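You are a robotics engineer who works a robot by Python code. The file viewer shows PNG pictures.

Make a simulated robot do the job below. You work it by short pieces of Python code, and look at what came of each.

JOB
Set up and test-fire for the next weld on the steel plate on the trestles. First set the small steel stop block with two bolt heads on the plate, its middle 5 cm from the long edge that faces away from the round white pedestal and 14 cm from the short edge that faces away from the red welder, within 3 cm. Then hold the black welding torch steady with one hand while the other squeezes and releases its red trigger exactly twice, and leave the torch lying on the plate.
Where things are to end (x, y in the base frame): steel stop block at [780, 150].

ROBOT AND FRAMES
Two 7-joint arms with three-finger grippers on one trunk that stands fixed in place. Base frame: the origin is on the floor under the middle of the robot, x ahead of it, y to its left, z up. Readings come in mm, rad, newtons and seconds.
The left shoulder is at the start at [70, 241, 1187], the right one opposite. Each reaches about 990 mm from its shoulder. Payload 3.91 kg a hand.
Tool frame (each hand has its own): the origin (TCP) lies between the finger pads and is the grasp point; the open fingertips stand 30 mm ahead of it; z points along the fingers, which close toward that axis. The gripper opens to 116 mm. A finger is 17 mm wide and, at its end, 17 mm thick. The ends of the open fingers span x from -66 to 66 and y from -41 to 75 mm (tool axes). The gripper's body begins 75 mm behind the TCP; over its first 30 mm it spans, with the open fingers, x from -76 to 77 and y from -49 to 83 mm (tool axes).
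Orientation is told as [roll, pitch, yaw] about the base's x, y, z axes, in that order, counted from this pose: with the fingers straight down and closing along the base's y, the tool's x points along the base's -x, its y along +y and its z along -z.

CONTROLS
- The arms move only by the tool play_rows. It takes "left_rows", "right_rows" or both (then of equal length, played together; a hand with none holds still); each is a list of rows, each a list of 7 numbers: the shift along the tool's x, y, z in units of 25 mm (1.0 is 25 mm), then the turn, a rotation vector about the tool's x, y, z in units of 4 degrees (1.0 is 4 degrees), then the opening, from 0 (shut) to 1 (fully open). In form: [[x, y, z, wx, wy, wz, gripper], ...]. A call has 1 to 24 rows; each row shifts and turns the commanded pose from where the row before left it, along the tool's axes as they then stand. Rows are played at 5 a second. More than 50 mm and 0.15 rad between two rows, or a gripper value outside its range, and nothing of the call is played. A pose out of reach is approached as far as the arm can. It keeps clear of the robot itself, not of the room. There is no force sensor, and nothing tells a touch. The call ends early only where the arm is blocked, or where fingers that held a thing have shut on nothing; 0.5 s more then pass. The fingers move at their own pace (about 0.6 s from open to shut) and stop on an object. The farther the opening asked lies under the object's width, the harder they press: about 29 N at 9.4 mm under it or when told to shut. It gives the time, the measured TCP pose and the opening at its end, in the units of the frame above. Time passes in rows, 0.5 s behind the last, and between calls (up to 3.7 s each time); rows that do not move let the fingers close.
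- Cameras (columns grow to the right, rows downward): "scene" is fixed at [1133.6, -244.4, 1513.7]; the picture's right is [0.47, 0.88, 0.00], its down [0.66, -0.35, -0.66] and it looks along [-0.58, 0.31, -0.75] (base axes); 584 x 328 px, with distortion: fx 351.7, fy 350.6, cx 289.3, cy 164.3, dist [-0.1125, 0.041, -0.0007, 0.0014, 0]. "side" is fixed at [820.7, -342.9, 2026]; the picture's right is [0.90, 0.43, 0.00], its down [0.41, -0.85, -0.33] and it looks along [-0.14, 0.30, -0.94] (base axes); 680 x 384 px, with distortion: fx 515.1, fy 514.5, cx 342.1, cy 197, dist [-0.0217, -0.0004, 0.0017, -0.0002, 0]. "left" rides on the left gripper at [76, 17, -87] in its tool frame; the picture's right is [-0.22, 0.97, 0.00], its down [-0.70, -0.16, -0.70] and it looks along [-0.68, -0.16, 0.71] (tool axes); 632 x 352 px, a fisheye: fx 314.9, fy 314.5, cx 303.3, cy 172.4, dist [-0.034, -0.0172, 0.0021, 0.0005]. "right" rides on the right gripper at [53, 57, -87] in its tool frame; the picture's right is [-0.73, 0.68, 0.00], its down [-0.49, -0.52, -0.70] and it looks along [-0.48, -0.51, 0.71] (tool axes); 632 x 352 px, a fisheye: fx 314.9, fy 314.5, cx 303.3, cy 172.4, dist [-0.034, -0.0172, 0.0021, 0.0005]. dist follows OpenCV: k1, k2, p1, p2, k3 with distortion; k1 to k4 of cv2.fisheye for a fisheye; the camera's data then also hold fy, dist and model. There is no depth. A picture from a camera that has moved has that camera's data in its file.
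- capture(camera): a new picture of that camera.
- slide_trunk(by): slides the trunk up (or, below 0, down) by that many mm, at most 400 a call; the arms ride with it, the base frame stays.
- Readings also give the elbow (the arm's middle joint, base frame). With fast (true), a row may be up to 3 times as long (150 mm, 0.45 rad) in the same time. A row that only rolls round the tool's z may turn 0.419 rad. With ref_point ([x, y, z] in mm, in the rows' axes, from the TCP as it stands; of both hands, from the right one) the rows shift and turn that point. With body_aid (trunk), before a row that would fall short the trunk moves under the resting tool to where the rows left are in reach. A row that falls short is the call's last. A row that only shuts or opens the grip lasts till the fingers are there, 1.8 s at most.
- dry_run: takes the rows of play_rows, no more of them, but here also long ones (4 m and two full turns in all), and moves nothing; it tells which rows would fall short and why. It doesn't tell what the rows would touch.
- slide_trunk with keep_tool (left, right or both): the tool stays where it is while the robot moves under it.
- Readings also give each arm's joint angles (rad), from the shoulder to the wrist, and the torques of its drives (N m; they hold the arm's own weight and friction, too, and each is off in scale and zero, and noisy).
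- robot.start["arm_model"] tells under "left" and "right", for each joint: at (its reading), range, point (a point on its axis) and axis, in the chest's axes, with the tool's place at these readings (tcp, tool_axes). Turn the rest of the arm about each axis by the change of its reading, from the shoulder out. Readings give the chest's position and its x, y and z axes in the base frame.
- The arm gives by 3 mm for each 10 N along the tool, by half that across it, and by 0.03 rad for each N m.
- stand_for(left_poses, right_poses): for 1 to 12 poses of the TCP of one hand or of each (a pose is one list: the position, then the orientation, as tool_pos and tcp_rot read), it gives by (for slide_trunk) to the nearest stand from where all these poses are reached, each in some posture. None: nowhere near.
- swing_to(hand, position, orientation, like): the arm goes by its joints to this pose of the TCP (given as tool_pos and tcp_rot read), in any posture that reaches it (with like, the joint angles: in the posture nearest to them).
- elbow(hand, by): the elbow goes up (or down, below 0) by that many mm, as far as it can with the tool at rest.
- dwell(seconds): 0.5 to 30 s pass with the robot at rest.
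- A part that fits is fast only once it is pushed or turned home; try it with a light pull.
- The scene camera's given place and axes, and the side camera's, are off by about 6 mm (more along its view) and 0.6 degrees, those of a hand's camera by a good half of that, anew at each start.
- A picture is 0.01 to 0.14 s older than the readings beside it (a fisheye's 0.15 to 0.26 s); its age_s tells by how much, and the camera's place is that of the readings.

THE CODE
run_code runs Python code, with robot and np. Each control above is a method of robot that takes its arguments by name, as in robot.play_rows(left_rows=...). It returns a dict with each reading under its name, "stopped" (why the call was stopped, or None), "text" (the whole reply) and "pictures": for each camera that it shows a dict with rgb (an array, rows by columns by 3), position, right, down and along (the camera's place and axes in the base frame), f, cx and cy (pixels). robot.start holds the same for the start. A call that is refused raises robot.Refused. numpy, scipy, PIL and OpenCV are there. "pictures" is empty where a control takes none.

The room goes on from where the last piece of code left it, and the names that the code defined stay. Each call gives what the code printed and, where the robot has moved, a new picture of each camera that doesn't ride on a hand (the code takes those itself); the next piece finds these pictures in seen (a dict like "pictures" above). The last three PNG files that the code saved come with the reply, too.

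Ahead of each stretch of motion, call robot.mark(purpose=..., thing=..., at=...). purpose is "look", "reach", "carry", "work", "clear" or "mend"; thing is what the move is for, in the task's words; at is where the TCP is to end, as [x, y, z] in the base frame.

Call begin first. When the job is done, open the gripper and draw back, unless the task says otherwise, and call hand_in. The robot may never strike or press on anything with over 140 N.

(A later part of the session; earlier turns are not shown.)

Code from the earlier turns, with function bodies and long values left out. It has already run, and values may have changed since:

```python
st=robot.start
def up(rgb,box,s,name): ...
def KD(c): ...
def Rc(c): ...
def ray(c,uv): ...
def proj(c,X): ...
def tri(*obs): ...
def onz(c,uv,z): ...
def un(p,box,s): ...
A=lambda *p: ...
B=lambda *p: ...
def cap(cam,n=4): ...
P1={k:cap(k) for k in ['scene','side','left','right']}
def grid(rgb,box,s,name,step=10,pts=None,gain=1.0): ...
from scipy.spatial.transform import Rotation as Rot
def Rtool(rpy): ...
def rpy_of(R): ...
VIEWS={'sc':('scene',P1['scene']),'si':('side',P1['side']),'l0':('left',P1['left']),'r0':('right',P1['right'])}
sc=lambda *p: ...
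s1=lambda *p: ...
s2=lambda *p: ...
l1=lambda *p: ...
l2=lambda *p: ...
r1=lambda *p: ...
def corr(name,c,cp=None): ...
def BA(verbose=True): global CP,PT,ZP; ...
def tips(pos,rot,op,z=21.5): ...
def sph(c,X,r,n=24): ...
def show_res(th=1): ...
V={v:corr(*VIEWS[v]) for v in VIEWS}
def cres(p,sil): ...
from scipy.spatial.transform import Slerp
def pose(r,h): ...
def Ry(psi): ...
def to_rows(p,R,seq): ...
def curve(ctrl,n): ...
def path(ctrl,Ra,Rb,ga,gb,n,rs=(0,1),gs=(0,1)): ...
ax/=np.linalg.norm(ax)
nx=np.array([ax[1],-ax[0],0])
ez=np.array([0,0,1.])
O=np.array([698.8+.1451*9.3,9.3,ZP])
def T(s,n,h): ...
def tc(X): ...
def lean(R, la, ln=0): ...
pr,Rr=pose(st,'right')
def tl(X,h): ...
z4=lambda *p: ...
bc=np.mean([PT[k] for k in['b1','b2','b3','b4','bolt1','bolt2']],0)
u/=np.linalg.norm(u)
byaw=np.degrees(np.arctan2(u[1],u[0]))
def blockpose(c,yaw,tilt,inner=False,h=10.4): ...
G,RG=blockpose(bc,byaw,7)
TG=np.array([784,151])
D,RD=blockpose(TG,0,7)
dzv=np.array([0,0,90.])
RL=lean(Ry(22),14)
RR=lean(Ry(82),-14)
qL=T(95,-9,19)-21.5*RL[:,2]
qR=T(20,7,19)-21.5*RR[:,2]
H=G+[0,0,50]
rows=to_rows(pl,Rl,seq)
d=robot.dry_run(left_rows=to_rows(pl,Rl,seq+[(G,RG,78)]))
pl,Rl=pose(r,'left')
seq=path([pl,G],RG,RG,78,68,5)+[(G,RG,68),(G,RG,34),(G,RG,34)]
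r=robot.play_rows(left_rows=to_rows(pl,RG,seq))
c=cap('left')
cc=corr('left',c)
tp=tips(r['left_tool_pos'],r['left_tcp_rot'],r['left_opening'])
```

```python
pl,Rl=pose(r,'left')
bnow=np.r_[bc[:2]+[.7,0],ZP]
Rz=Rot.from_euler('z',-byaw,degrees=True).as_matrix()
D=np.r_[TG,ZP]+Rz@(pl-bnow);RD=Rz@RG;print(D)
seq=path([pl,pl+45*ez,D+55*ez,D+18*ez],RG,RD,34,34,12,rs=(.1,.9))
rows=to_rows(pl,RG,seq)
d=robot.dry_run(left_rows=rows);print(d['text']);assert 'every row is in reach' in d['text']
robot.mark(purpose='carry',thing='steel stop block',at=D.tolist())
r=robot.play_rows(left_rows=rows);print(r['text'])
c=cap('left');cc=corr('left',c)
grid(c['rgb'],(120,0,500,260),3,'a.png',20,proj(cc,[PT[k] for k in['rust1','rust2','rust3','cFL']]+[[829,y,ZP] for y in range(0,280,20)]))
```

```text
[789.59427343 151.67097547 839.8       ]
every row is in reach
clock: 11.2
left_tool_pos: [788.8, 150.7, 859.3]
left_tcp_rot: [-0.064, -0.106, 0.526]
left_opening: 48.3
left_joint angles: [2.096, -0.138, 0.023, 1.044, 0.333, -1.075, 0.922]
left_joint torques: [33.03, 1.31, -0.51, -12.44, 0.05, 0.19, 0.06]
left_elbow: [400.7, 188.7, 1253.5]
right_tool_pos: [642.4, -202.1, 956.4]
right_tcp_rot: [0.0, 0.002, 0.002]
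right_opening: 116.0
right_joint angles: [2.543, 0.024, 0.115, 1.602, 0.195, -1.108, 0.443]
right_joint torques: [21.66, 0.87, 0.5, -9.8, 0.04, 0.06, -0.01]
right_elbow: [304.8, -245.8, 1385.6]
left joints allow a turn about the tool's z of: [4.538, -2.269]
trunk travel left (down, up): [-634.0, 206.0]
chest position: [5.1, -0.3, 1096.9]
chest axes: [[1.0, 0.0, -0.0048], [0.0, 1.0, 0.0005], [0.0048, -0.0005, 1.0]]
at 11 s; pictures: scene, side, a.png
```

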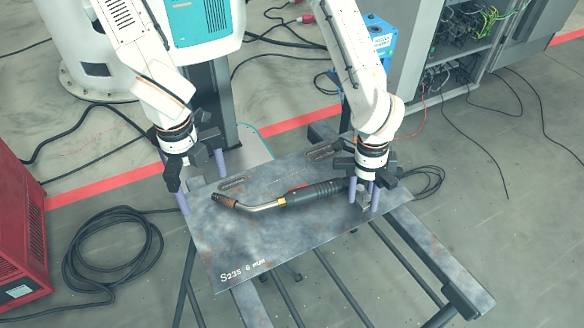

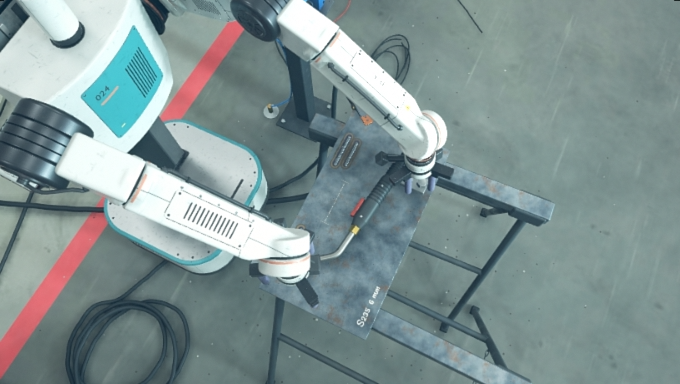

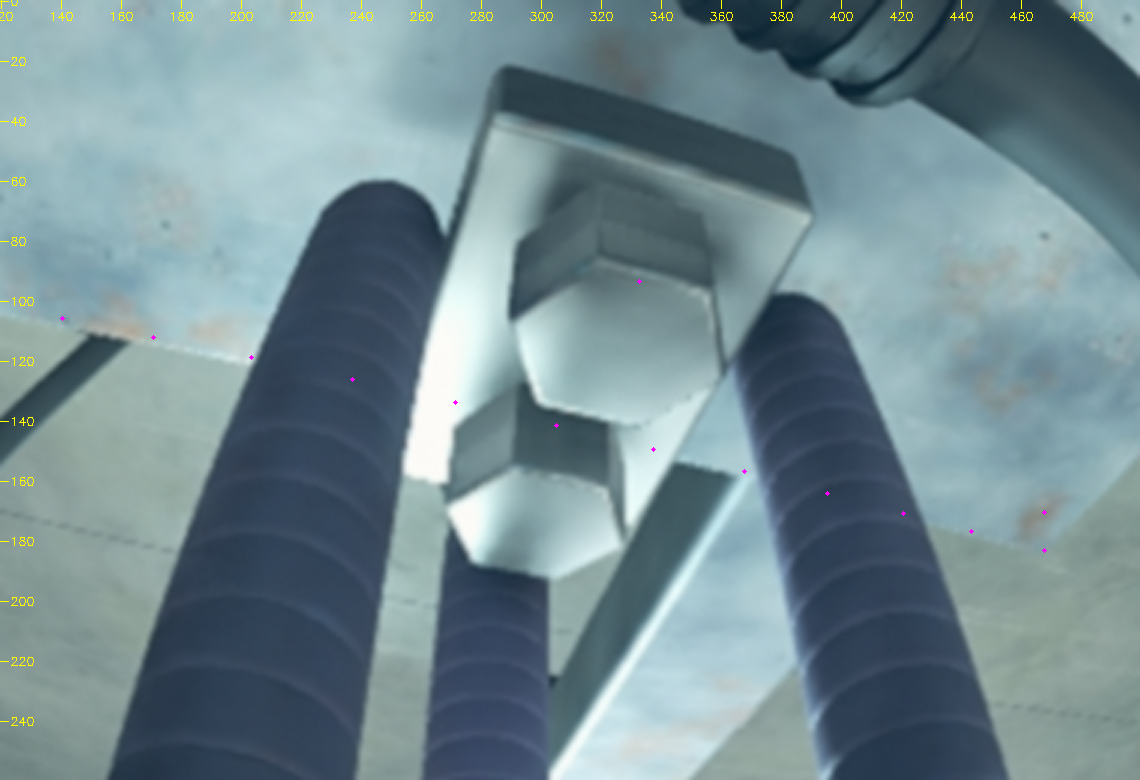

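```python
from scipy.spatial import cKDTree
def boxpts(r0,r1,w,z0,z1,ang,st_=3):
    g=np.array(np.meshgrid(np.linspace(r0,r1,int((r1-r0)/st_)+2),np.linspace(-w,w,int(2*w/st_)+2),np.linspace(z0,z1,int((z1-z0)/st_)+2))).reshape(3,-1).T
    return Rot.from_euler('z',ang,degrees=True).apply(g)
def cyl(x,y,r,z0,z1):
    a,z=np.meshgrid(np.linspace(0,2*np.pi,int(r*2)+8),np.linspace(z0,z1,int((z1-z0)/3)+2));return np.c_[x+r*np.cos(a.ravel()),y+r*np.sin(a.ravel()),z.ravel()]
def model(h,op):
    rr=op/2+8.3;L=[cyl(0,0,37,-175,-75),cyl(0,0,62,-290,-175),boxpts(30,58,16,-112,-76,150),boxpts(30,108,16,-120,-78,12.6 if h=='left' else 47)]
    for a in(90,-30,210):
        L+=[boxpts(30,80,12,-98,-72,a),boxpts(rr-12,rr+16,12,-75,-48,a),cyl(rr*np.cos(np.radians(a)),rr*np.sin(np.radians(a)),8.5,-50,26)]
    return np.vstack(L)
def clear(qL,RL,gL,qR,RR,gR):
    ML=model('left',gL);MR=model('right',gR);d,i=cKDTree(ML@RL.T+qL).query(MR@RR.T+qR,distance_upper_bound=90);j=d.argmin()
    return (round(d[j],1),ML[i[j]].round(),MR[j].round()) if np.isfinite(d[j]) else (90,)
for la,lb,ln in [(10,-10,0),(12,-12,0),(14,-14,0),(16,-12,0),(16,-14,0),(16,-14,-4),(18,-14,-4),(18,-16,-4)]:
    RL=lean(Ry(22),la);RR=lean(Ry(82),lb,ln);qL=T(92,-9,19)-21.5*RL[:,2];qR=T(22,8,19)-21.5*RR[:,2]
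    print(la,lb,ln,clear(qL,RL,55,qR,RR,82))
```

```text
10 -10 0 (np.float64(0.3), array([ 53., -45., -84.]), array([-44.,  40., -87.]))
12 -12 0 (np.float64(0.9), array([ 58., -47., -72.]), array([-42.,  43., -79.]))
14 -14 0 (np.float64(4.6), array([ 63., -50., -72.]), array([-42.,  43., -79.]))
16 -12 0 (np.float64(5.0), array([ 63., -50., -72.]), array([-42.,  43., -82.]))
16 -14 0 (np.float64(8.1), array([ 63., -50., -72.]), array([-42.,  43., -82.]))
16 -14 -4 (np.float64(4.7), array([ 63., -50., -72.]), array([-47.,  35., -84.]))
18 -14 -4 (np.float64(8.1), array([ 63., -50., -72.]), array([-47.,  35., -84.]))
18 -16 -4 (np.float64(11.1), array([ 63., -50., -72.]), array([-48.,  33., -82.]))
at 11 s; pictures: none, as the robot has not moved
```

```python
def corners(r0,r1,w,z0,z1,ang): return Rot.from_euler('z',ang,degrees=True).apply([[a,b,c] for a in(r0,r1) for b in(-w,w) for c in(z0,z1)])
z6=lambda *p:un(p,(100,10),6)
for n,a,b in [('top outer c1',(500,633),(607,418)),('top outer c2',(578,566),(598,303)),('arm top c1',(292,768),(548,672)),('arm top c2',(367,768),(600,625))]:
    X,e=tri((V['sc'],z6(*a)),(V['si'],s2(*b)[1]));q=tl(X,'right');print(n,q,e,Rot.from_euler('z',-150 if 'outer' in n else -210,degrees=True).apply(q).round())
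M=np.vstack([corners(30,54,14,-106,-78,150),corners(36,76,10,-92,-75,210),corners(36,76,10,-92,-75,90),corners(36,76,10,-92,-75,-30)])
p_,R_=pose(st,'right');grid(P1['scene']['rgb'],(120,60,240,190),8,'a.png',10,proj(V['sc'],M@R_.T+p_))
p_,R_=pose(st,'left');grid(P1['side']['rgb'],(345,0,455,115),9,'b.png',10,proj(V['si'],M@R_.T+p_))
for la,lna,lb,ln in [(16,0,-15,0),(16,-4,-15,0),(18,-4,-14,0),(18,0,-16,0),(16,-6,-14,0)]:
    RL=lean(Ry(22),la,lna);RR=lean(Ry(82),lb,ln);qL=T(93,-9,22)-21.5*RL[:,2];qR=T(21,8,20)-21.5*RR[:,2]
    print(la,lna,lb,ln,clear(qL,RL,55,qR,RR,82))
```

```text
top outer c1 [ -52.   13. -114.] [0.5, 0.5] [  52.   15. -114.]
top outer c2 [ -37.   38. -116.] [0.1, 0.1] [  51.  -14. -116.]
arm top c1 [ -65.  -47. -105.] [0.2, 0.2] [  80.    8. -105.]
arm top c2 [ -71.  -31. -102.] [0.3, 0.3] [  77.   -9. -102.]
16 0 -15 0 (np.float64(11.6), array([ 63., -50., -72.]), array([-44.,  40., -82.]))
16 -4 -15 0 (np.float64(14.3), array([-29., -26.,  23.]), array([-51., -22.,  26.]))
18 -4 -14 0 (np.float64(13.8), array([-29., -26.,  26.]), array([-51., -22.,  26.]))
18 0 -16 0 (np.float64(15.1), array([-29., -26.,  20.]), array([-51., -22.,  26.]))
16 -6 -14 0 (np.float64(13.7), array([-29., -26.,  26.]), array([-51., -22.,  26.]))
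at 11 s; pictures: a.png, b.png
```

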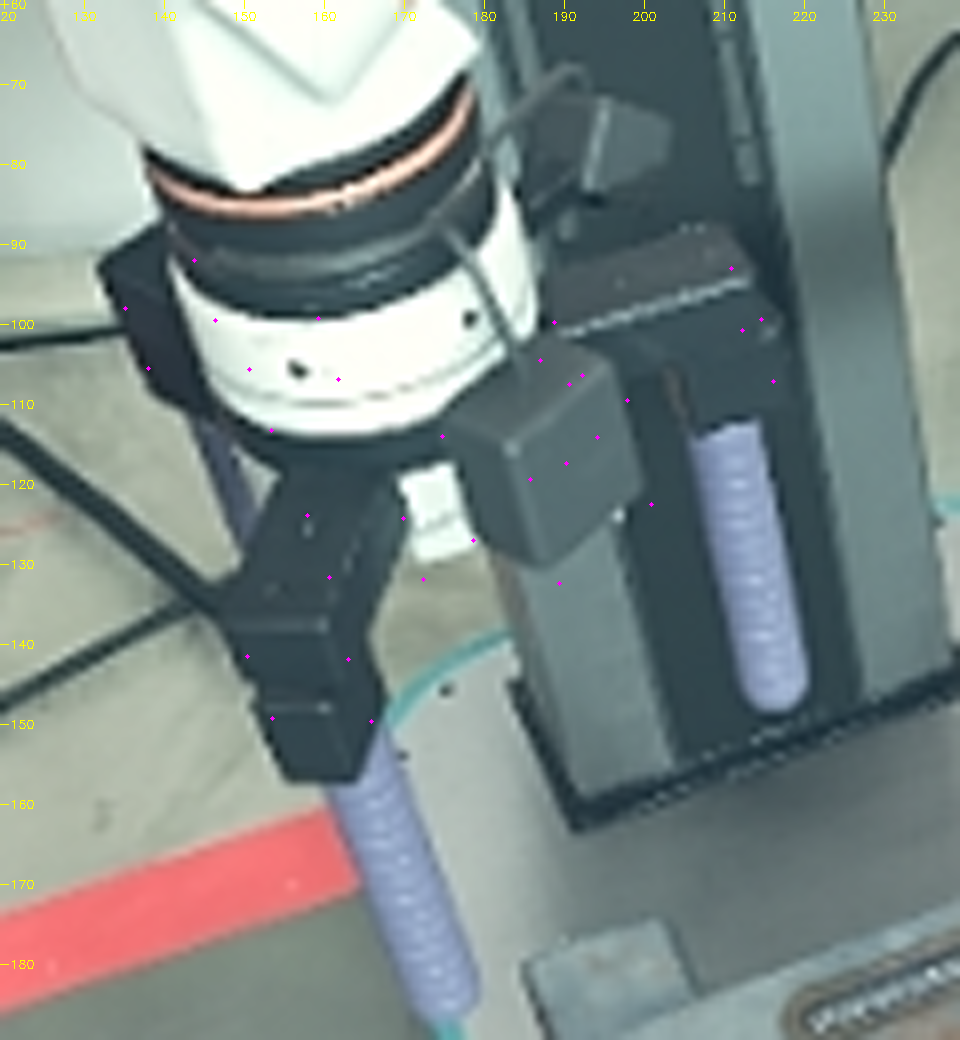

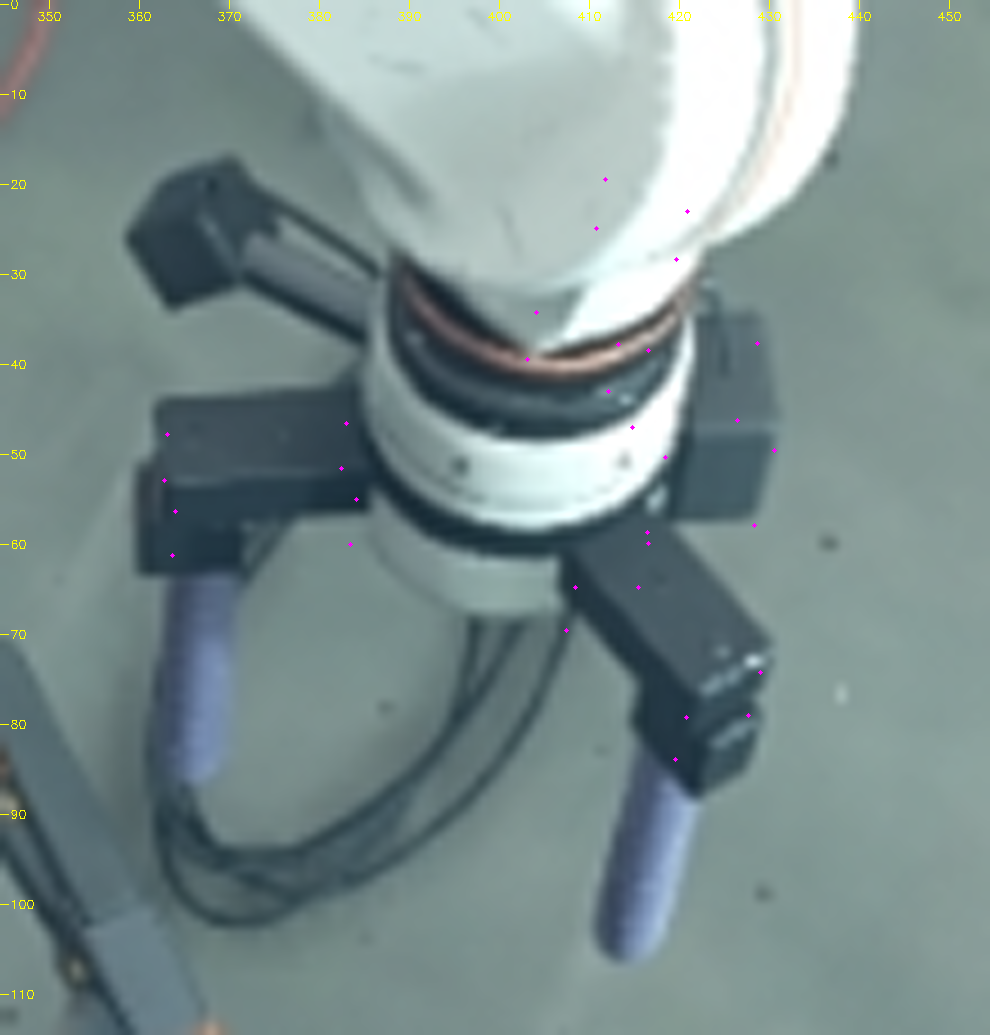

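```python
def model(h,op):
    rr=op/2+8.3;L=[cyl(0,0,36,-175,-75),cyl(0,0,62,-290,-175),boxpts(30,53,15,-116,-79,150),boxpts(30,108,16,-120,-78,12.6 if h=='left' else 47)]
    for a in(90,-30,210):
        L+=[boxpts(30,80,10.5,-104,-82,a),boxpts(rr-10,rr+16,11,-85,-55,a),cyl(rr*np.cos(np.radians(a)),rr*np.sin(np.radians(a)),8.5,-55,24)]
    return np.vstack(L)
def sdbox(X,c,h): q=np.abs(X-c)-h; return np.linalg.norm(np.maximum(q,0),axis=-1)+np.minimum(q.max(-1),0)
def gaps(p,R,op):
    rr=op/2+8.3
    X=np.array([p+R@[rr*np.cos(a),rr*np.sin(a),z] for a in np.radians([90,-30,210]) for z in np.linspace(-30,21.5,26)])
    d=X-O;Q=np.c_[d@ax,d@nx,d@ez]
    rad=np.interp(Q[:,0],[-42,-40,-24,-5,33,35,105,107,120,131,168,170],[7,11,11,18,18,19,19,18,18,15,15,11])
    return np.array([X[:,2].min()-ZP,(np.hypot(Q[:,1],Q[:,2]-19.3)-rad).min(),sdbox(Q,[20,-22,19],[27,6,8]).min(),min(sdbox(X,np.r_[TG,ZP+7],[31,19.5,7.3]).min(),sdbox(X,np.r_[TG,ZP+16],[28,13,15.5]).min())])-8.4
def check(p,R,g,seq):
    out=[]
    for q,Q,h in seq:
        S=Slerp([0,1],Rot.from_matrix([R,Q]))
        out.append(np.min([gaps(p+(q-p)*t,S(t).as_matrix(),g+(h-g)*t) for t in(.25,.5,.75,1)],0));p,R,g=q,Q,h
    return np.array(out).round(1)
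pl,Rl=pose(r,'left')
D=np.r_[pl[:2],pl[2]-18.8]
seq1=path([pl,D],RD,RD,34,34,4)+[(D,RD,34)]
RL=lean(Ry(21.7),16);qL=T(93,-9.5,21.3)-21.5*RL[:,2];HL=qL-48*RL[:,2]
seq2=[(D,RD,70)]+path([D,D+62*ez,HL+[10,5,22],HL],RD,RL,70,70,10,rs=(.25,.95))
ck=check(D,RD,70,seq2+[(qL,RL,68)]);print(ck)
d=robot.dry_run(left_rows=to_rows(pl,RD,seq1+seq2+[(qL,RL,68)]));print(d['text'])
assert 'every row is in reach' in d['text'] and ck[:-1,1:].min()>4
r=robot.play_rows(left_rows=to_rows(pl,RD,seq1));print(r['left_tool_pos'],r['left_joint torques'])
robot.mark(purpose='clear',thing='steel stop block',at=(D+40*ez).tolist())
r=robot.play_rows(left_rows=to_rows(D,RD,seq2[:1]));print(r['left_tool_pos'],r['left_opening'])
robot.mark(purpose='reach',thing='black welding torch',at=qL.tolist())
r=robot.play_rows(left_rows=to_rows(D,RD,seq2[1:]));print(r['text'],HL,rpy_of(RL))
def torchpts():
    return np.array([T(s,n,h) for s in(-7,47) for n in(-28,) for h in(12,26)]+[PT['screwA'],PT['screwB']]+[np.r_[TG+[a,b],ZP+14.3] for a in(-31,31) for b in(-19.5,19.5)]+[PT['rust2'],PT['cFL'],PT['rust1']])
c=cap('left');cc=corr('left',c);C2=c
grid(c['rgb'],(0,0,632,300),2.5,'a.png',20,proj(cc,torchpts()))
```

```text
[[ 0.8 22.4 85.6  9.3]
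 [ 1.7 22.5 85.6  9.3]
 [ 6.8 23.  86.   9.3]
 [18.2 23.7 85.9 12.9]
 [34.2 26.6 83.5 16.9]
 [51.1 32.3 78.8 25.7]
 [63.3 32.4 70.7 35.7]
 [66.  32.3 64.3 45.5]
 [59.4 30.6 57.8 43.9]
 [51.7 27.1 50.6 39.7]
 [48.7 25.6 47.5 38. ]
 [ 2.8  5.5  3.6 27.8]]
every row is in reach
[787.0, 151.2, 840.1] [33.48, 1.45, -0.52, -12.08, -0.01, 0.22, 0.08]
[787.5, 151.0, 840.3] 70.0
clock: 15.4
left_tool_pos: [706.2, 121.8, 896.0]
left_tcp_rot: [-0.242, 0.135, 0.362]
left_opening: 70.0
left_joint angles: [2.257, 0.042, 0.199, 1.307, 0.426, -1.143, 0.721]
left_joint torques: [28.35, 1.0, 2.62, -10.2, 0.31, 0.03, 0.05]
left_elbow: [376.9, 249.3, 1309.0]
right_tool_pos: [643.2, -201.4, 955.8]
right_tcp_rot: [0.0, 0.002, 0.002]
right_opening: 116.0
right_joint angles: [2.541, 0.024, 0.115, 1.6, 0.195, -1.108, 0.443]
right_joint torques: [21.97, 0.37, 0.59, -9.46, 0.06, 0.07, -0.04]
right_elbow: [304.7, -244.1, 1382.8]
left joints allow a turn about the tool's z of: [4.538, -2.443]
trunk travel left (down, up): [-634.0, 206.0]
chest position: [3.8, -0.9, 1097.4]
chest axes: [[1.0, 0.0, -0.0041], [0.0, 1.0, 0.0004], [0.0041, -0.0004, 1.0]] [706.85317833 121.65860759 895.42289323] [-0.24350878  0.13807361  0.36181533]
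at 15 s; pictures: scene, side, a.png
```

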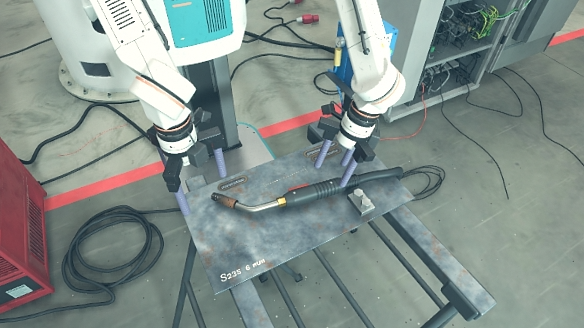

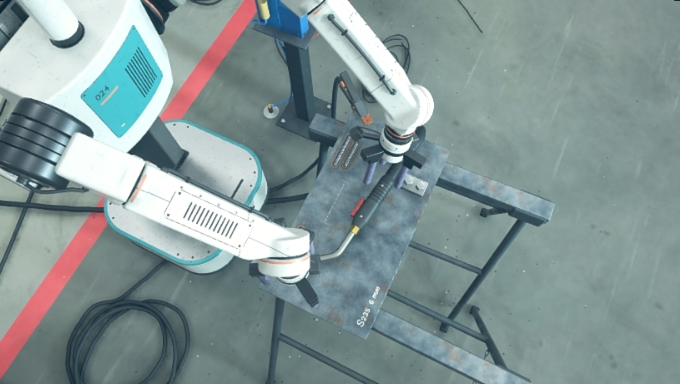

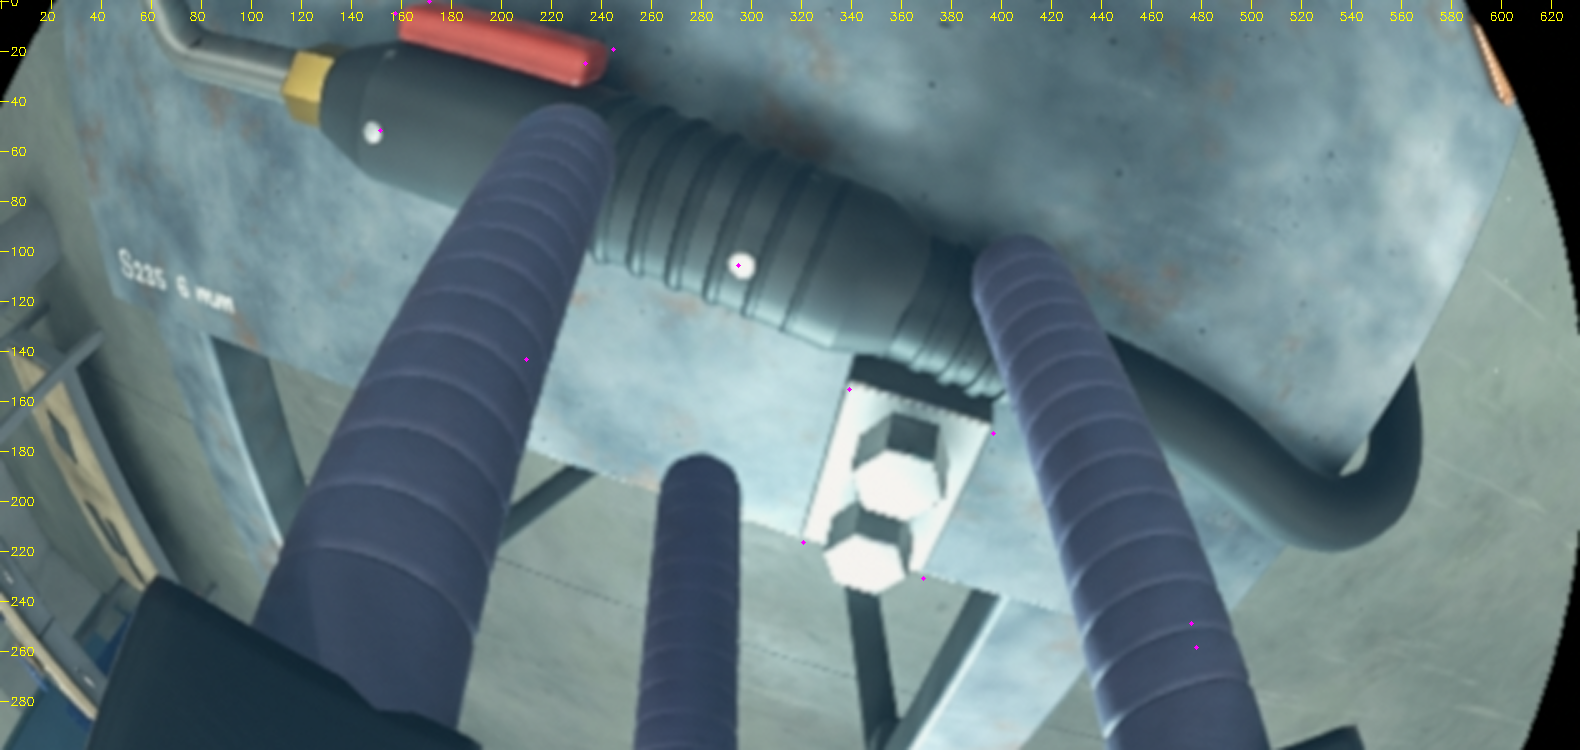

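```python
seq=path([HL,qL],RL,RL,70,70,5)
seq=[(p,R,70 if i<2 else 66.5) for i,(p,R,g) in enumerate(seq)]+[(qL,RL,66.5),(qL,RL,56),(qL,RL,41),(qL,RL,41)]
r=robot.play_rows(left_rows=to_rows(HL,RL,seq));print(r['text'],qL)
c=cap('left');cc=corr('left',c);C3=c
tp=tips(r['left_tool_pos'],r['left_tcp_rot'],r['left_opening']);print(tc(tp))
grid(c['rgb'],(0,0,632,300),2.5,'a.png',20,proj(cc,torchpts()))
c=cap('side');grid(c['rgb'],(300,120,460,270),7,'b.png',10,proj(V['si'],torchpts()))
```

```text
clock: 18.1
left_tool_pos: [705.7, 107.7, 849.2]
left_tcp_rot: [-0.246, 0.132, 0.363]
left_opening: 51.6
left_joint angles: [2.187, 0.021, 0.204, 1.306, 0.408, -1.049, 0.682]
left_joint torques: [27.59, 0.49, 3.02, -8.01, 0.37, -0.21, -0.02]
left_elbow: [389.8, 237.9, 1282.7]
right_tool_pos: [643.4, -201.4, 955.7]
right_tcp_rot: [0.0, 0.002, 0.002]
right_opening: 116.0
right_joint angles: [2.541, 0.024, 0.115, 1.6, 0.195, -1.108, 0.443]
right_joint torques: [21.92, 0.56, 0.73, -9.62, 0.09, 0.07, -0.05]
right_elbow: [304.7, -244.1, 1382.8]
left joints allow a turn about the tool's z of: [4.538, -2.618]
trunk travel left (down, up): [-634.0, 206.0]
chest position: [4.0, -0.9, 1097.4]
chest axes: [[1.0, 0.0001, -0.0043], [-0.0001, 1.0, 0.0003], [0.0043, -0.0003, 1.0]] [704.95331497 108.56513164 849.28233183]
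[[120.8 -25.6  12.9]
 [ 63.7 -25.7  29.3]
 [ 92.3  25.8  21.4]]
at 18 s; pictures: scene, side, a.png, b.png
```

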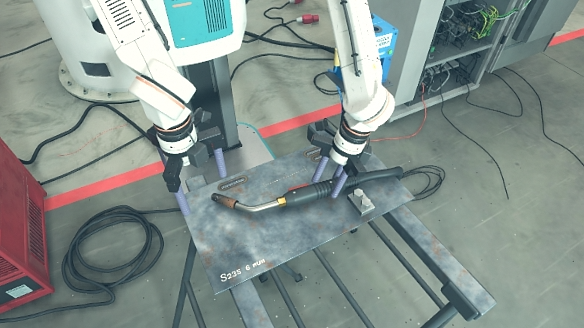

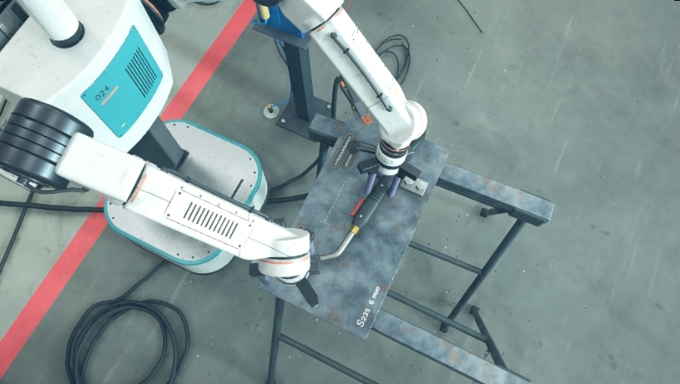

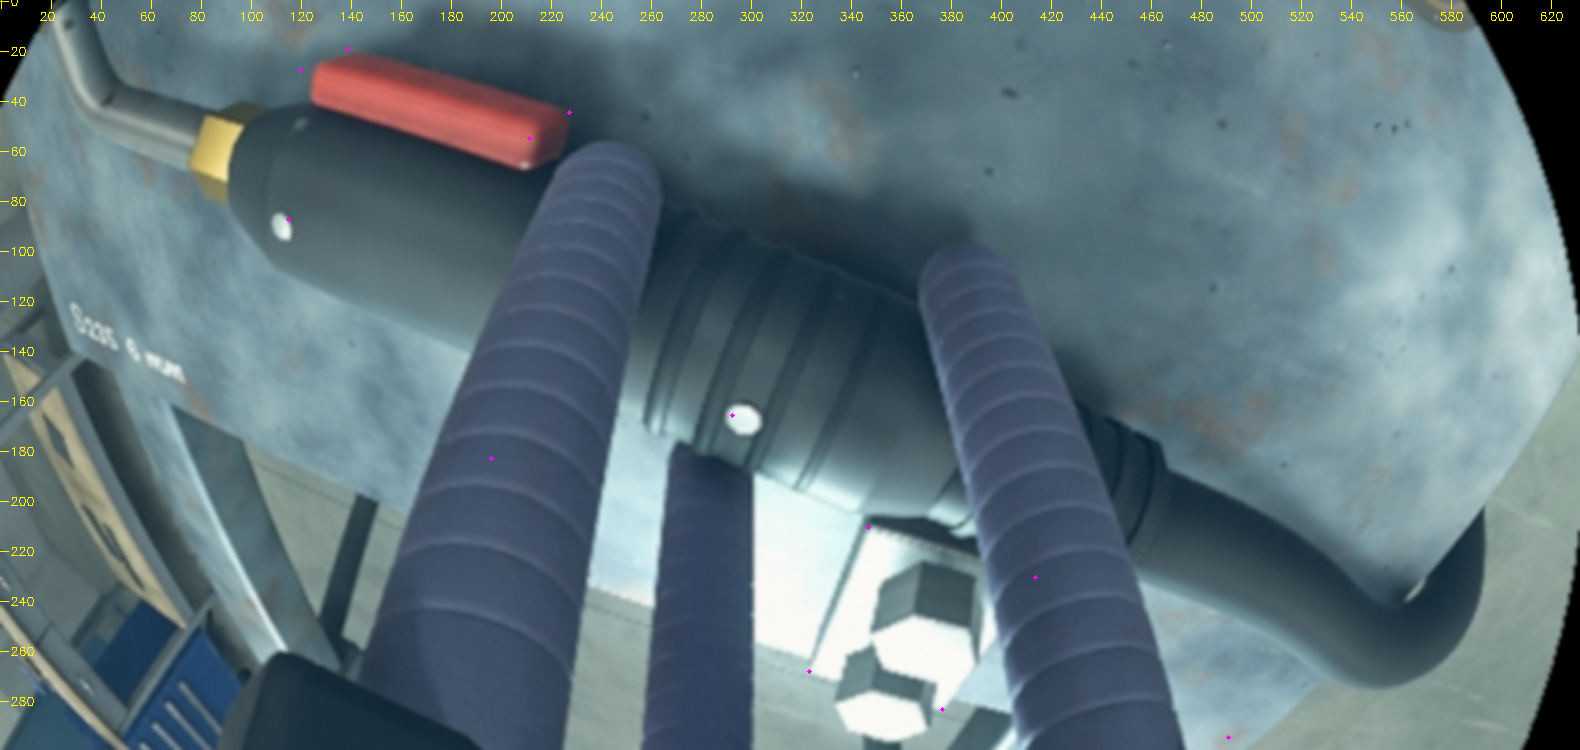

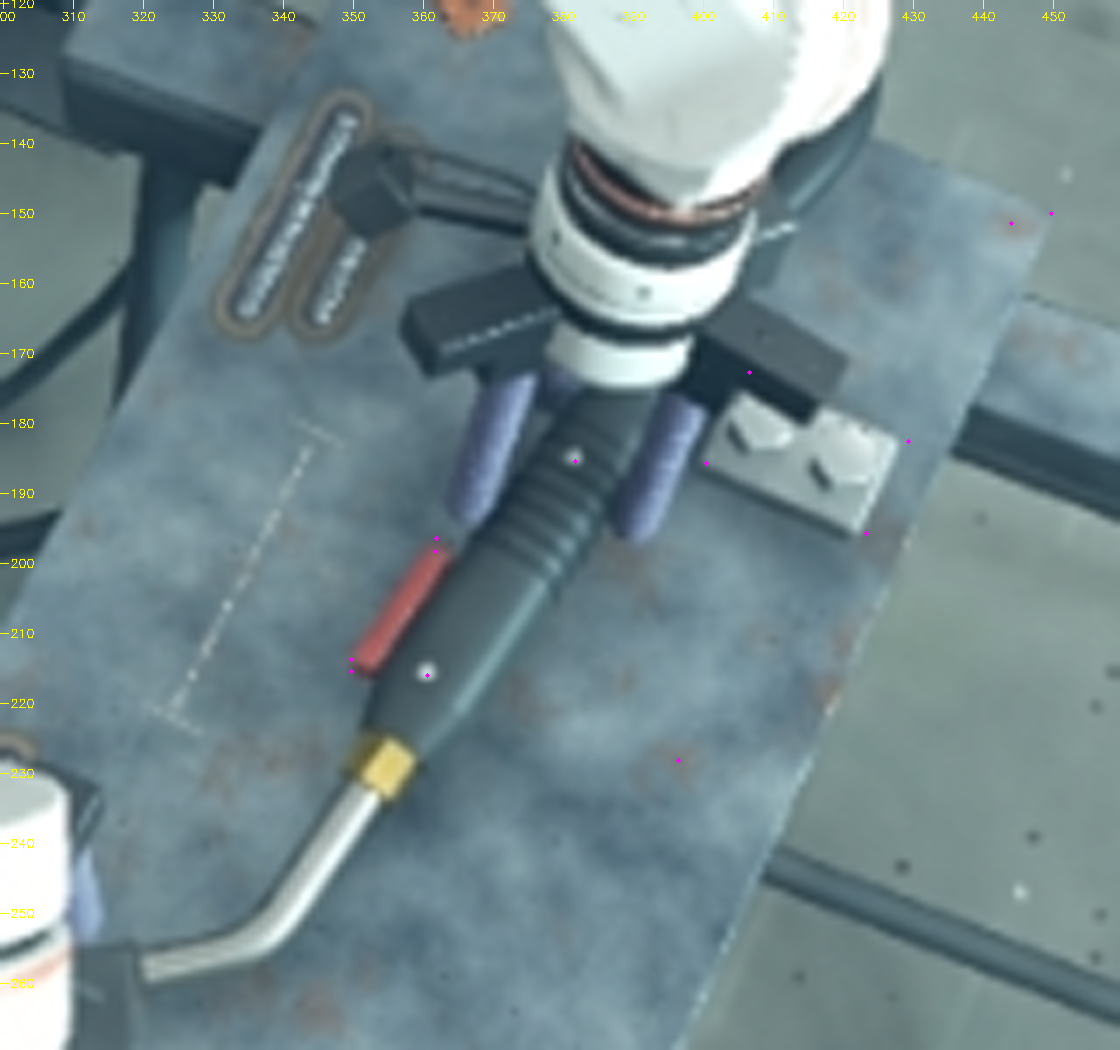

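```python
pr,Rr=pose(r,'right');pL,RLm=pose(r,'left')
RR=lean(Ry(81.7),-13);qR=T(24.5,7.7,20)-21.5*RR[:,2];HR=qR-48*RR[:,2]
seq=path([pr,HR-62*RR[:,2]+[-3,-12,0],HR],Rr,RR,116,84,18,rs=(0,.97),gs=(0,.8))
rows=to_rows(pr,Rr,seq);print(np.linalg.norm(np.array(rows)[:,:3],axis=1).max()*25,np.linalg.norm(np.array(rows)[:,3:6],axis=1).max()*4)
dn=path([HR,qR],RR,RR,84,80,5)
ck=check(pr,Rr,116,seq+dn);print(ck[-10:])
cl=[clear(pL,RLm,52,p,R,g)[0] for p,R,g in (seq+dn)[7:]];print(np.array(cl))
d=robot.dry_run(right_rows=to_rows(pr,Rr,seq+dn));print(d['text'])
assert 'every row is in reach' in d['text'] and min(cl)>6
robot.mark(purpose='reach',thing='red trigger of the welding torch',at=qR.tolist())
r=robot.play_rows(right_rows=rows);print(r['text'],HR,rpy_of(RR))
c=cap('right');cc=corr('right',c)
tp=tips(r['right_tool_pos'],r['right_tcp_rot'],r['right_opening']);print(tc(tp))
grid(c['rgb'],(0,0,632,300),2.5,'a.png',20,np.vstack([proj(cc,torchpts())]+[sph(cc,X,8) for X in tp]))
c=cap('left');cc=corr('left',c);grid(c['rgb'],(0,0,632,300),2.5,'b.png',20,np.vstack([proj(cc,torchpts())]+[sph(cc,X,8) for X in tp]))
```

```text
21.30038462864151 7.380075689885665
[[ 71.   49.9  56.  112.1]
 [ 62.4  40.1  47.5  98.6]
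 [ 55.1  35.5  40.2  89.2]
 [ 50.3  31.8  35.6  84.4]
 [ 48.6  30.6  34.   82.9]
 [ 44.1  27.2  29.7  80. ]
 [ 32.5  19.6  19.   73.1]
 [ 18.2  12.3   7.7  65.1]
 [  6.6   7.8   4.4  58.7]
 [  2.2   6.    4.2  56.7]]
[90.  90.  86.5 74.  63.1 54.5 48.4 42.1 35.4 31.1 29.8 27.4 22.2 15.9
 13.8 11.8]
every row is in reach
clock: 22.8
left_tool_pos: [705.6, 107.9, 849.1]
left_tcp_rot: [-0.246, 0.132, 0.363]
left_opening: 51.6
left_joint angles: [2.187, 0.021, 0.204, 1.307, 0.408, -1.049, 0.682]
left_joint torques: [27.27, -0.39, 2.7, -8.22, 0.25, -0.15, 0.0]
left_elbow: [390.1, 241.1, 1285.2]
right_tool_pos: [708.5, 17.2, 895.9]
right_tcp_rot: [0.001, -0.227, 1.424]
right_opening: 82.9
right_joint angles: [2.138, 0.028, 0.613, 1.225, -0.101, -1.098, -0.592]
right_joint torques: [26.16, 3.43, 5.43, -8.64, 0.25, 0.25, 0.04]
right_elbow: [395.8, -231.7, 1274.0]
right joints allow a turn about the tool's z of: [2.793, -2.967]
trunk travel left (down, up): [-634.0, 206.0]
chest position: [4.3, -0.5, 1097.4]
chest axes: [[1.0, 0.0, -0.0046], [0.0, 1.0, 0.0], [0.0046, 0.0, 1.0]] [709.04274007  16.96832768 895.03392487] [ 0.0001773  -0.22689273  1.4259138 ]
[[ 14.  -42.8  67.7]
 [-28.4  32.   57.9]
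 [ 55.9  32.2  77.3]]
at 23 s; pictures: scene, side, a.png, b.png
```

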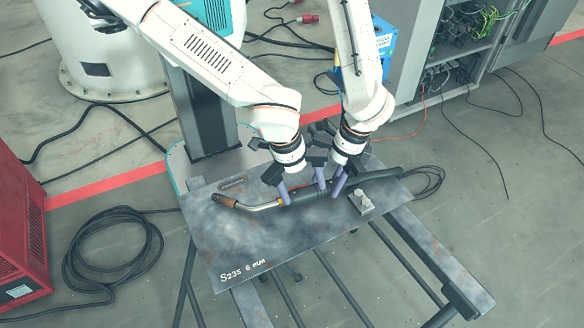

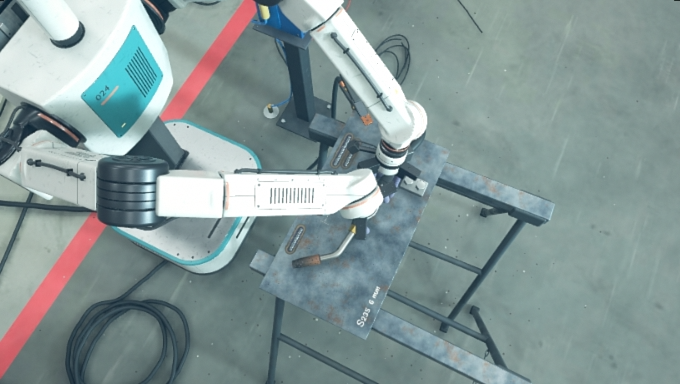

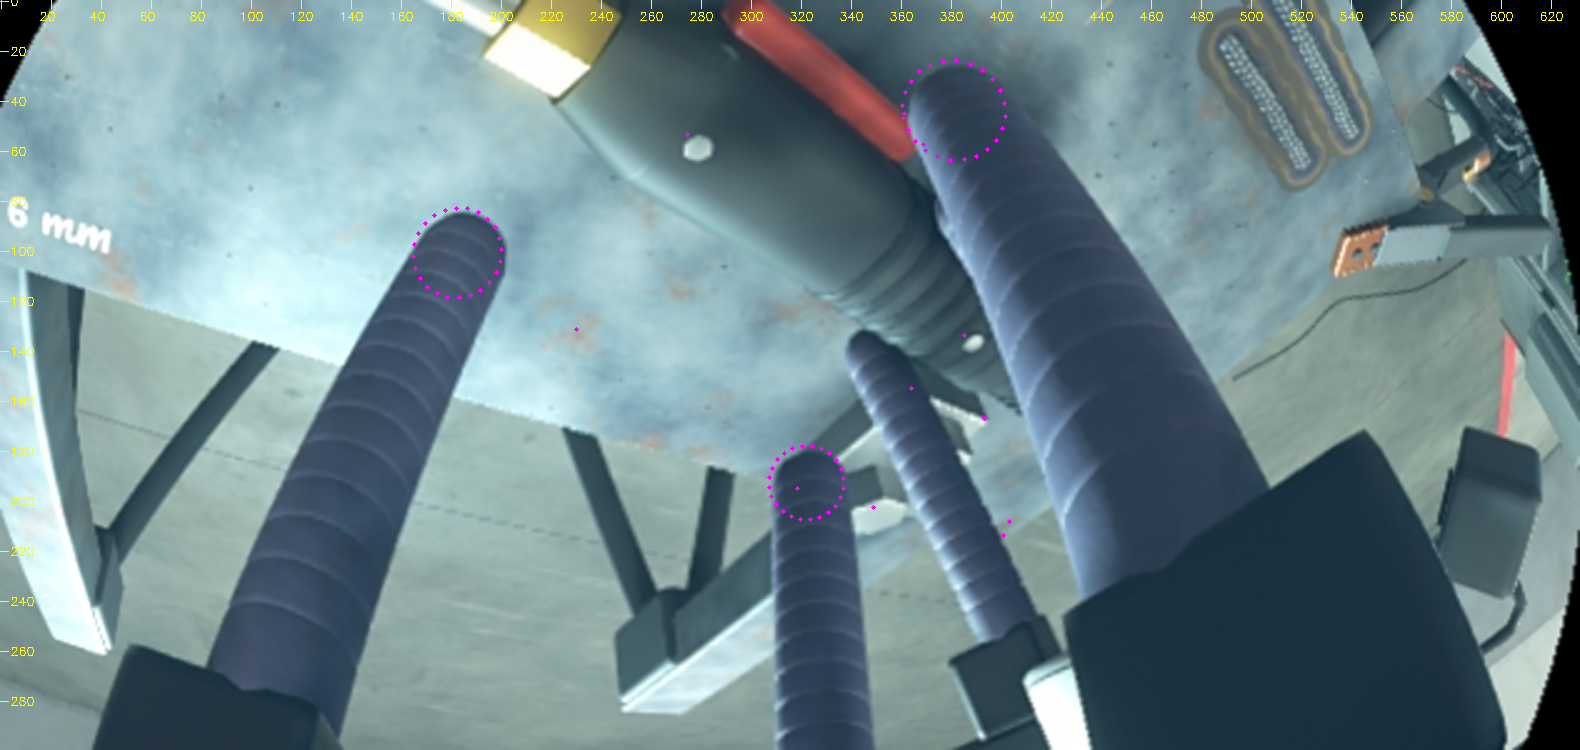

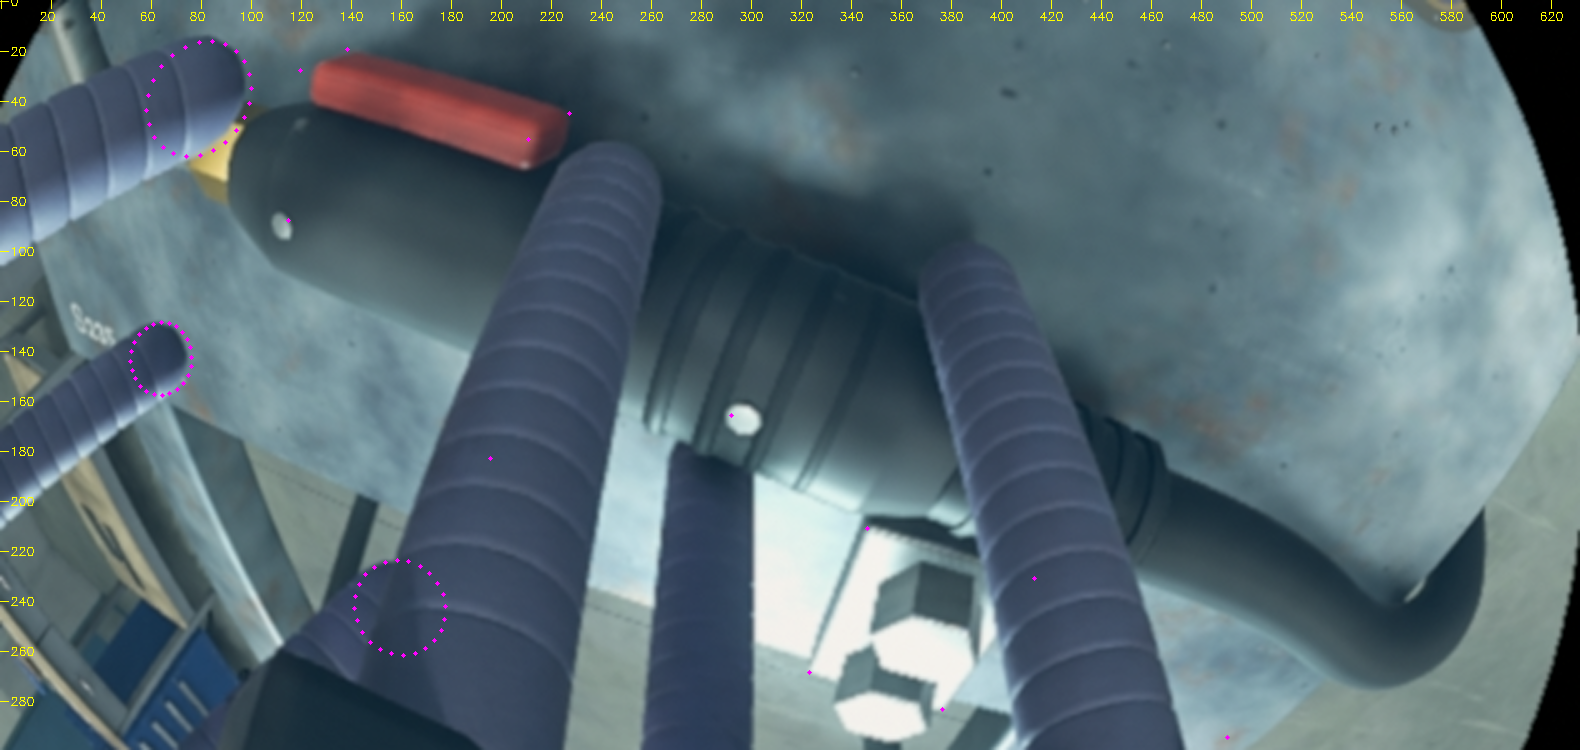

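```python
dn=[(p,R,84 if i<2 else 79.5) for i,(p,R,g) in enumerate(path([HR,qR],RR,RR,84,80,5))]
r=robot.play_rows(right_rows=to_rows(HR,RR,dn));print(r['text'],qR)
tp=tips(r['right_tool_pos'],r['right_tcp_rot'],r['right_opening']);print(tc(tp))
SH={}
def shots(k):
    SH[k]=(cap('left'),cap('right'))
    grid(SH[k][0]['rgb'],(40,0,340,200),4,'a.png',20,gain=1.2);grid(SH[k][1]['rgb'],(140,0,480,240),4,'b.png',20,gain=1.2)
shots('pre')
```

```text
clock: 24.3
left_tool_pos: [705.6, 107.9, 849.1]
left_tcp_rot: [-0.246, 0.132, 0.363]
left_opening: 51.6
left_joint angles: [2.187, 0.021, 0.204, 1.307, 0.408, -1.047, 0.682]
left_joint torques: [27.02, -0.07, 2.71, -8.23, 0.32, -0.13, 0.0]
left_elbow: [390.1, 241.1, 1285.2]
right_tool_pos: [709.7, 27.8, 850.5]
right_tcp_rot: [0.003, -0.227, 1.424]
right_opening: 80.3
right_joint angles: [2.059, -0.007, 0.595, 1.194, -0.127, -1.033, -0.614]
right_joint torques: [26.73, 3.63, 4.98, -8.1, 0.12, 0.29, -0.06]
right_elbow: [409.2, -219.3, 1247.0]
right joints allow a turn about the tool's z of: [2.793, -2.793]
trunk travel left (down, up): [-634.0, 206.0]
chest position: [4.3, -0.4, 1097.5]
chest axes: [[1.0, 0.0, -0.0046], [0.0, 1.0, -0.0001], [0.0046, 0.0001, 1.0]] [710.59324205  27.6540753  848.26416176]
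[[ 24.6 -41.9  22.4]
 [-16.6  31.   12.7]
 [ 65.5  31.2  31.6]]
at 24 s; pictures: scene, side, a.png, b.png
```

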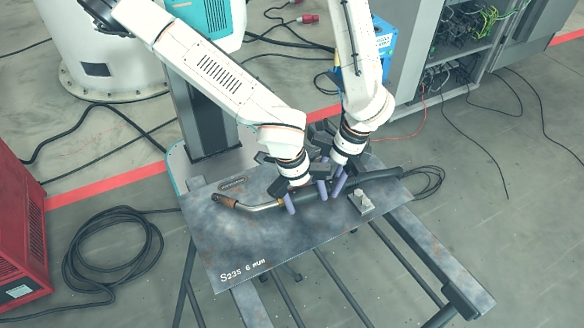

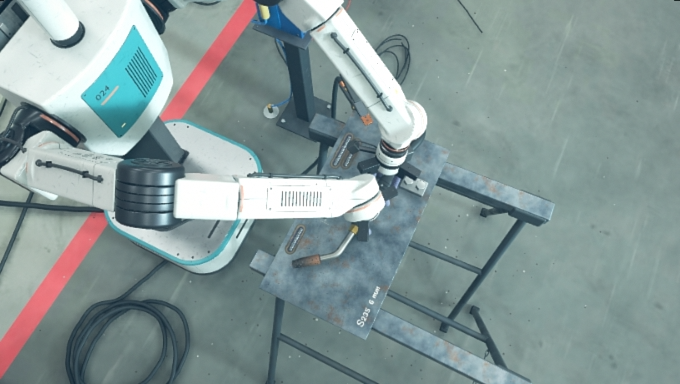

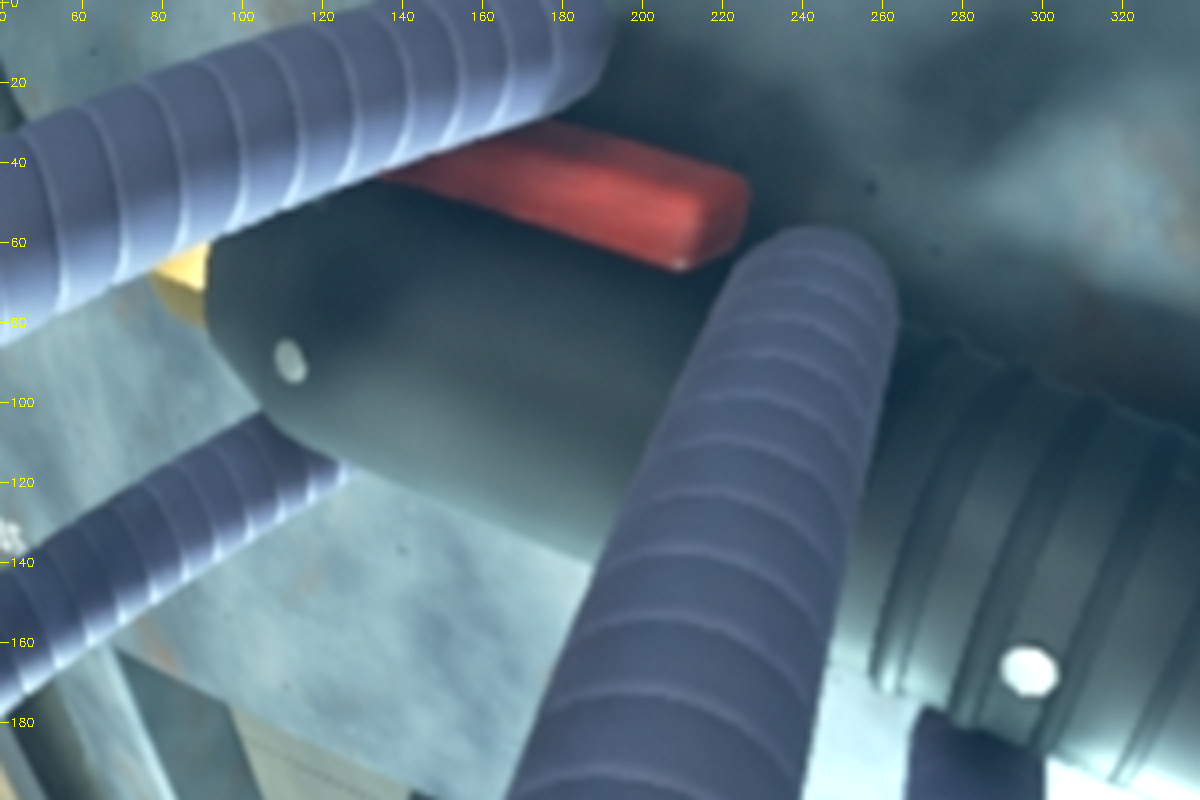

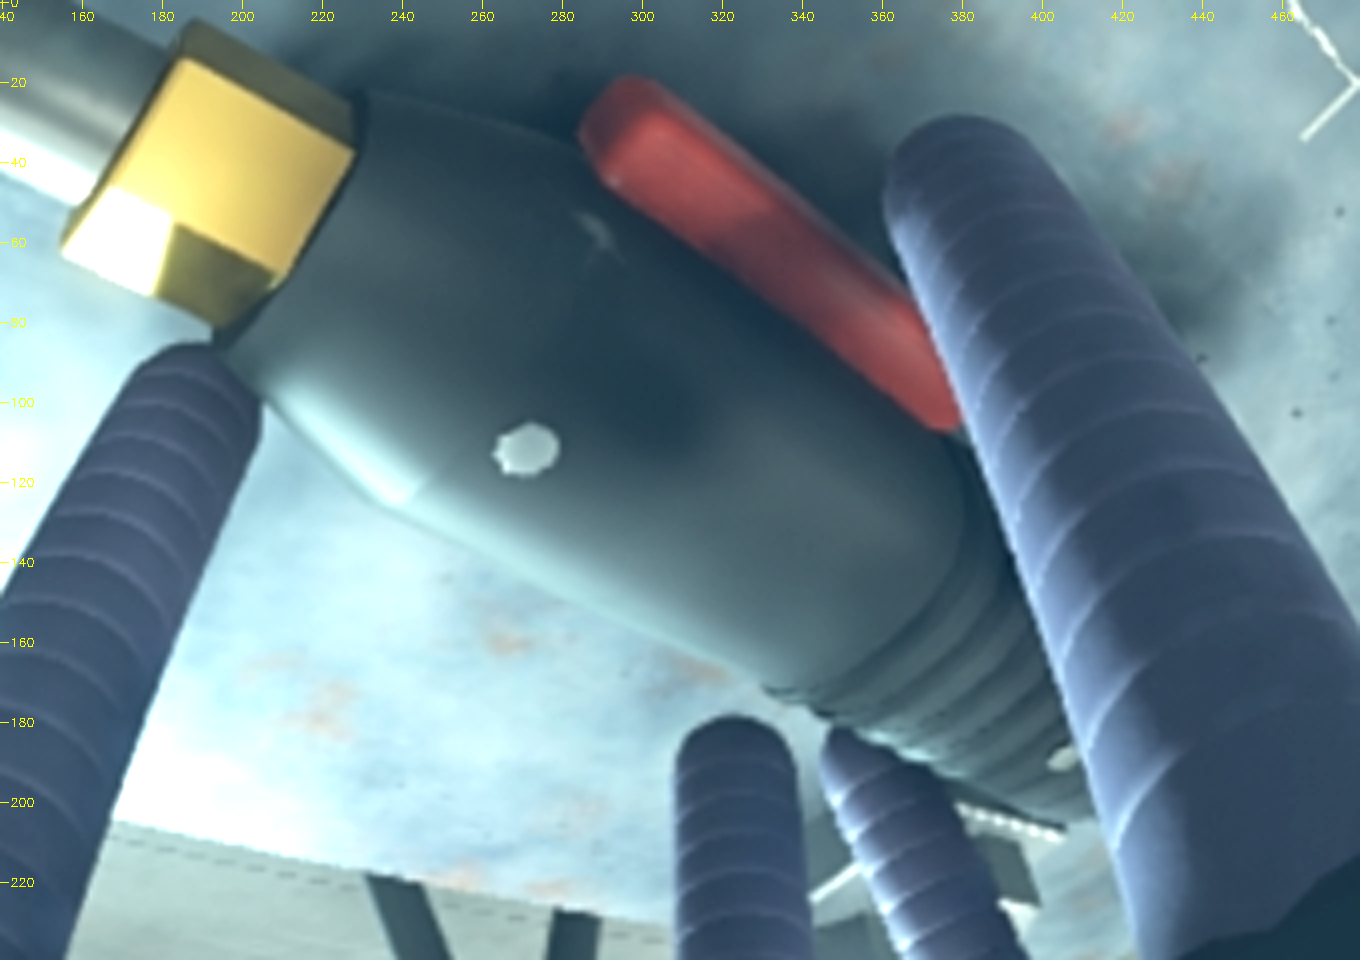

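```python
qR2=qR-2.8*ez+.9*nx
robot.mark(purpose='work',thing='red trigger of the welding torch',at=qR.tolist())
r=robot.play_rows(right_rows=to_rows(qR,RR,[(qR2,RR,74),(qR2,RR,44),(qR2,RR,44)]));print(r['text'])
tp=tips(r['right_tool_pos'],r['right_tcp_rot'],r['right_opening']);print(tc(tp))
shots('p1')
```

```text
clock: 25.6
left_tool_pos: [705.5, 108.1, 849.1]
left_tcp_rot: [-0.244, 0.136, 0.366]
left_opening: 51.6
left_joint angles: [2.185, 0.021, 0.204, 1.306, 0.41, -1.051, 0.686]
left_joint torques: [27.12, -0.17, 3.31, -8.3, 0.35, -0.25, -0.06]
left_elbow: [389.7, 242.0, 1284.4]
right_tool_pos: [708.6, 27.2, 847.4]
right_tcp_rot: [-0.001, -0.224, 1.425]
right_opening: 62.4
right_joint angles: [2.058, -0.009, 0.59, 1.196, -0.131, -1.025, -0.613]
right_joint torques: [26.82, 3.73, 4.8, -10.08, -0.11, 0.72, -0.02]
right_elbow: [410.4, -218.0, 1247.9]
right joints allow a turn about the tool's z of: [2.793, -2.793]
trunk travel left (down, up): [-634.0, 206.0]
chest position: [3.9, -0.4, 1097.4]
chest axes: [[1.0, 0.0, -0.0043], [0.0, 1.0, -0.0001], [0.0043, 0.0001, 1.0]]
[[ 23.8 -33.9  19.1]
 [ -9.9  25.6  11.5]
 [ 57.2  25.7  26.8]]
at 27 s; pictures: scene, side, a.png, b.png
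```

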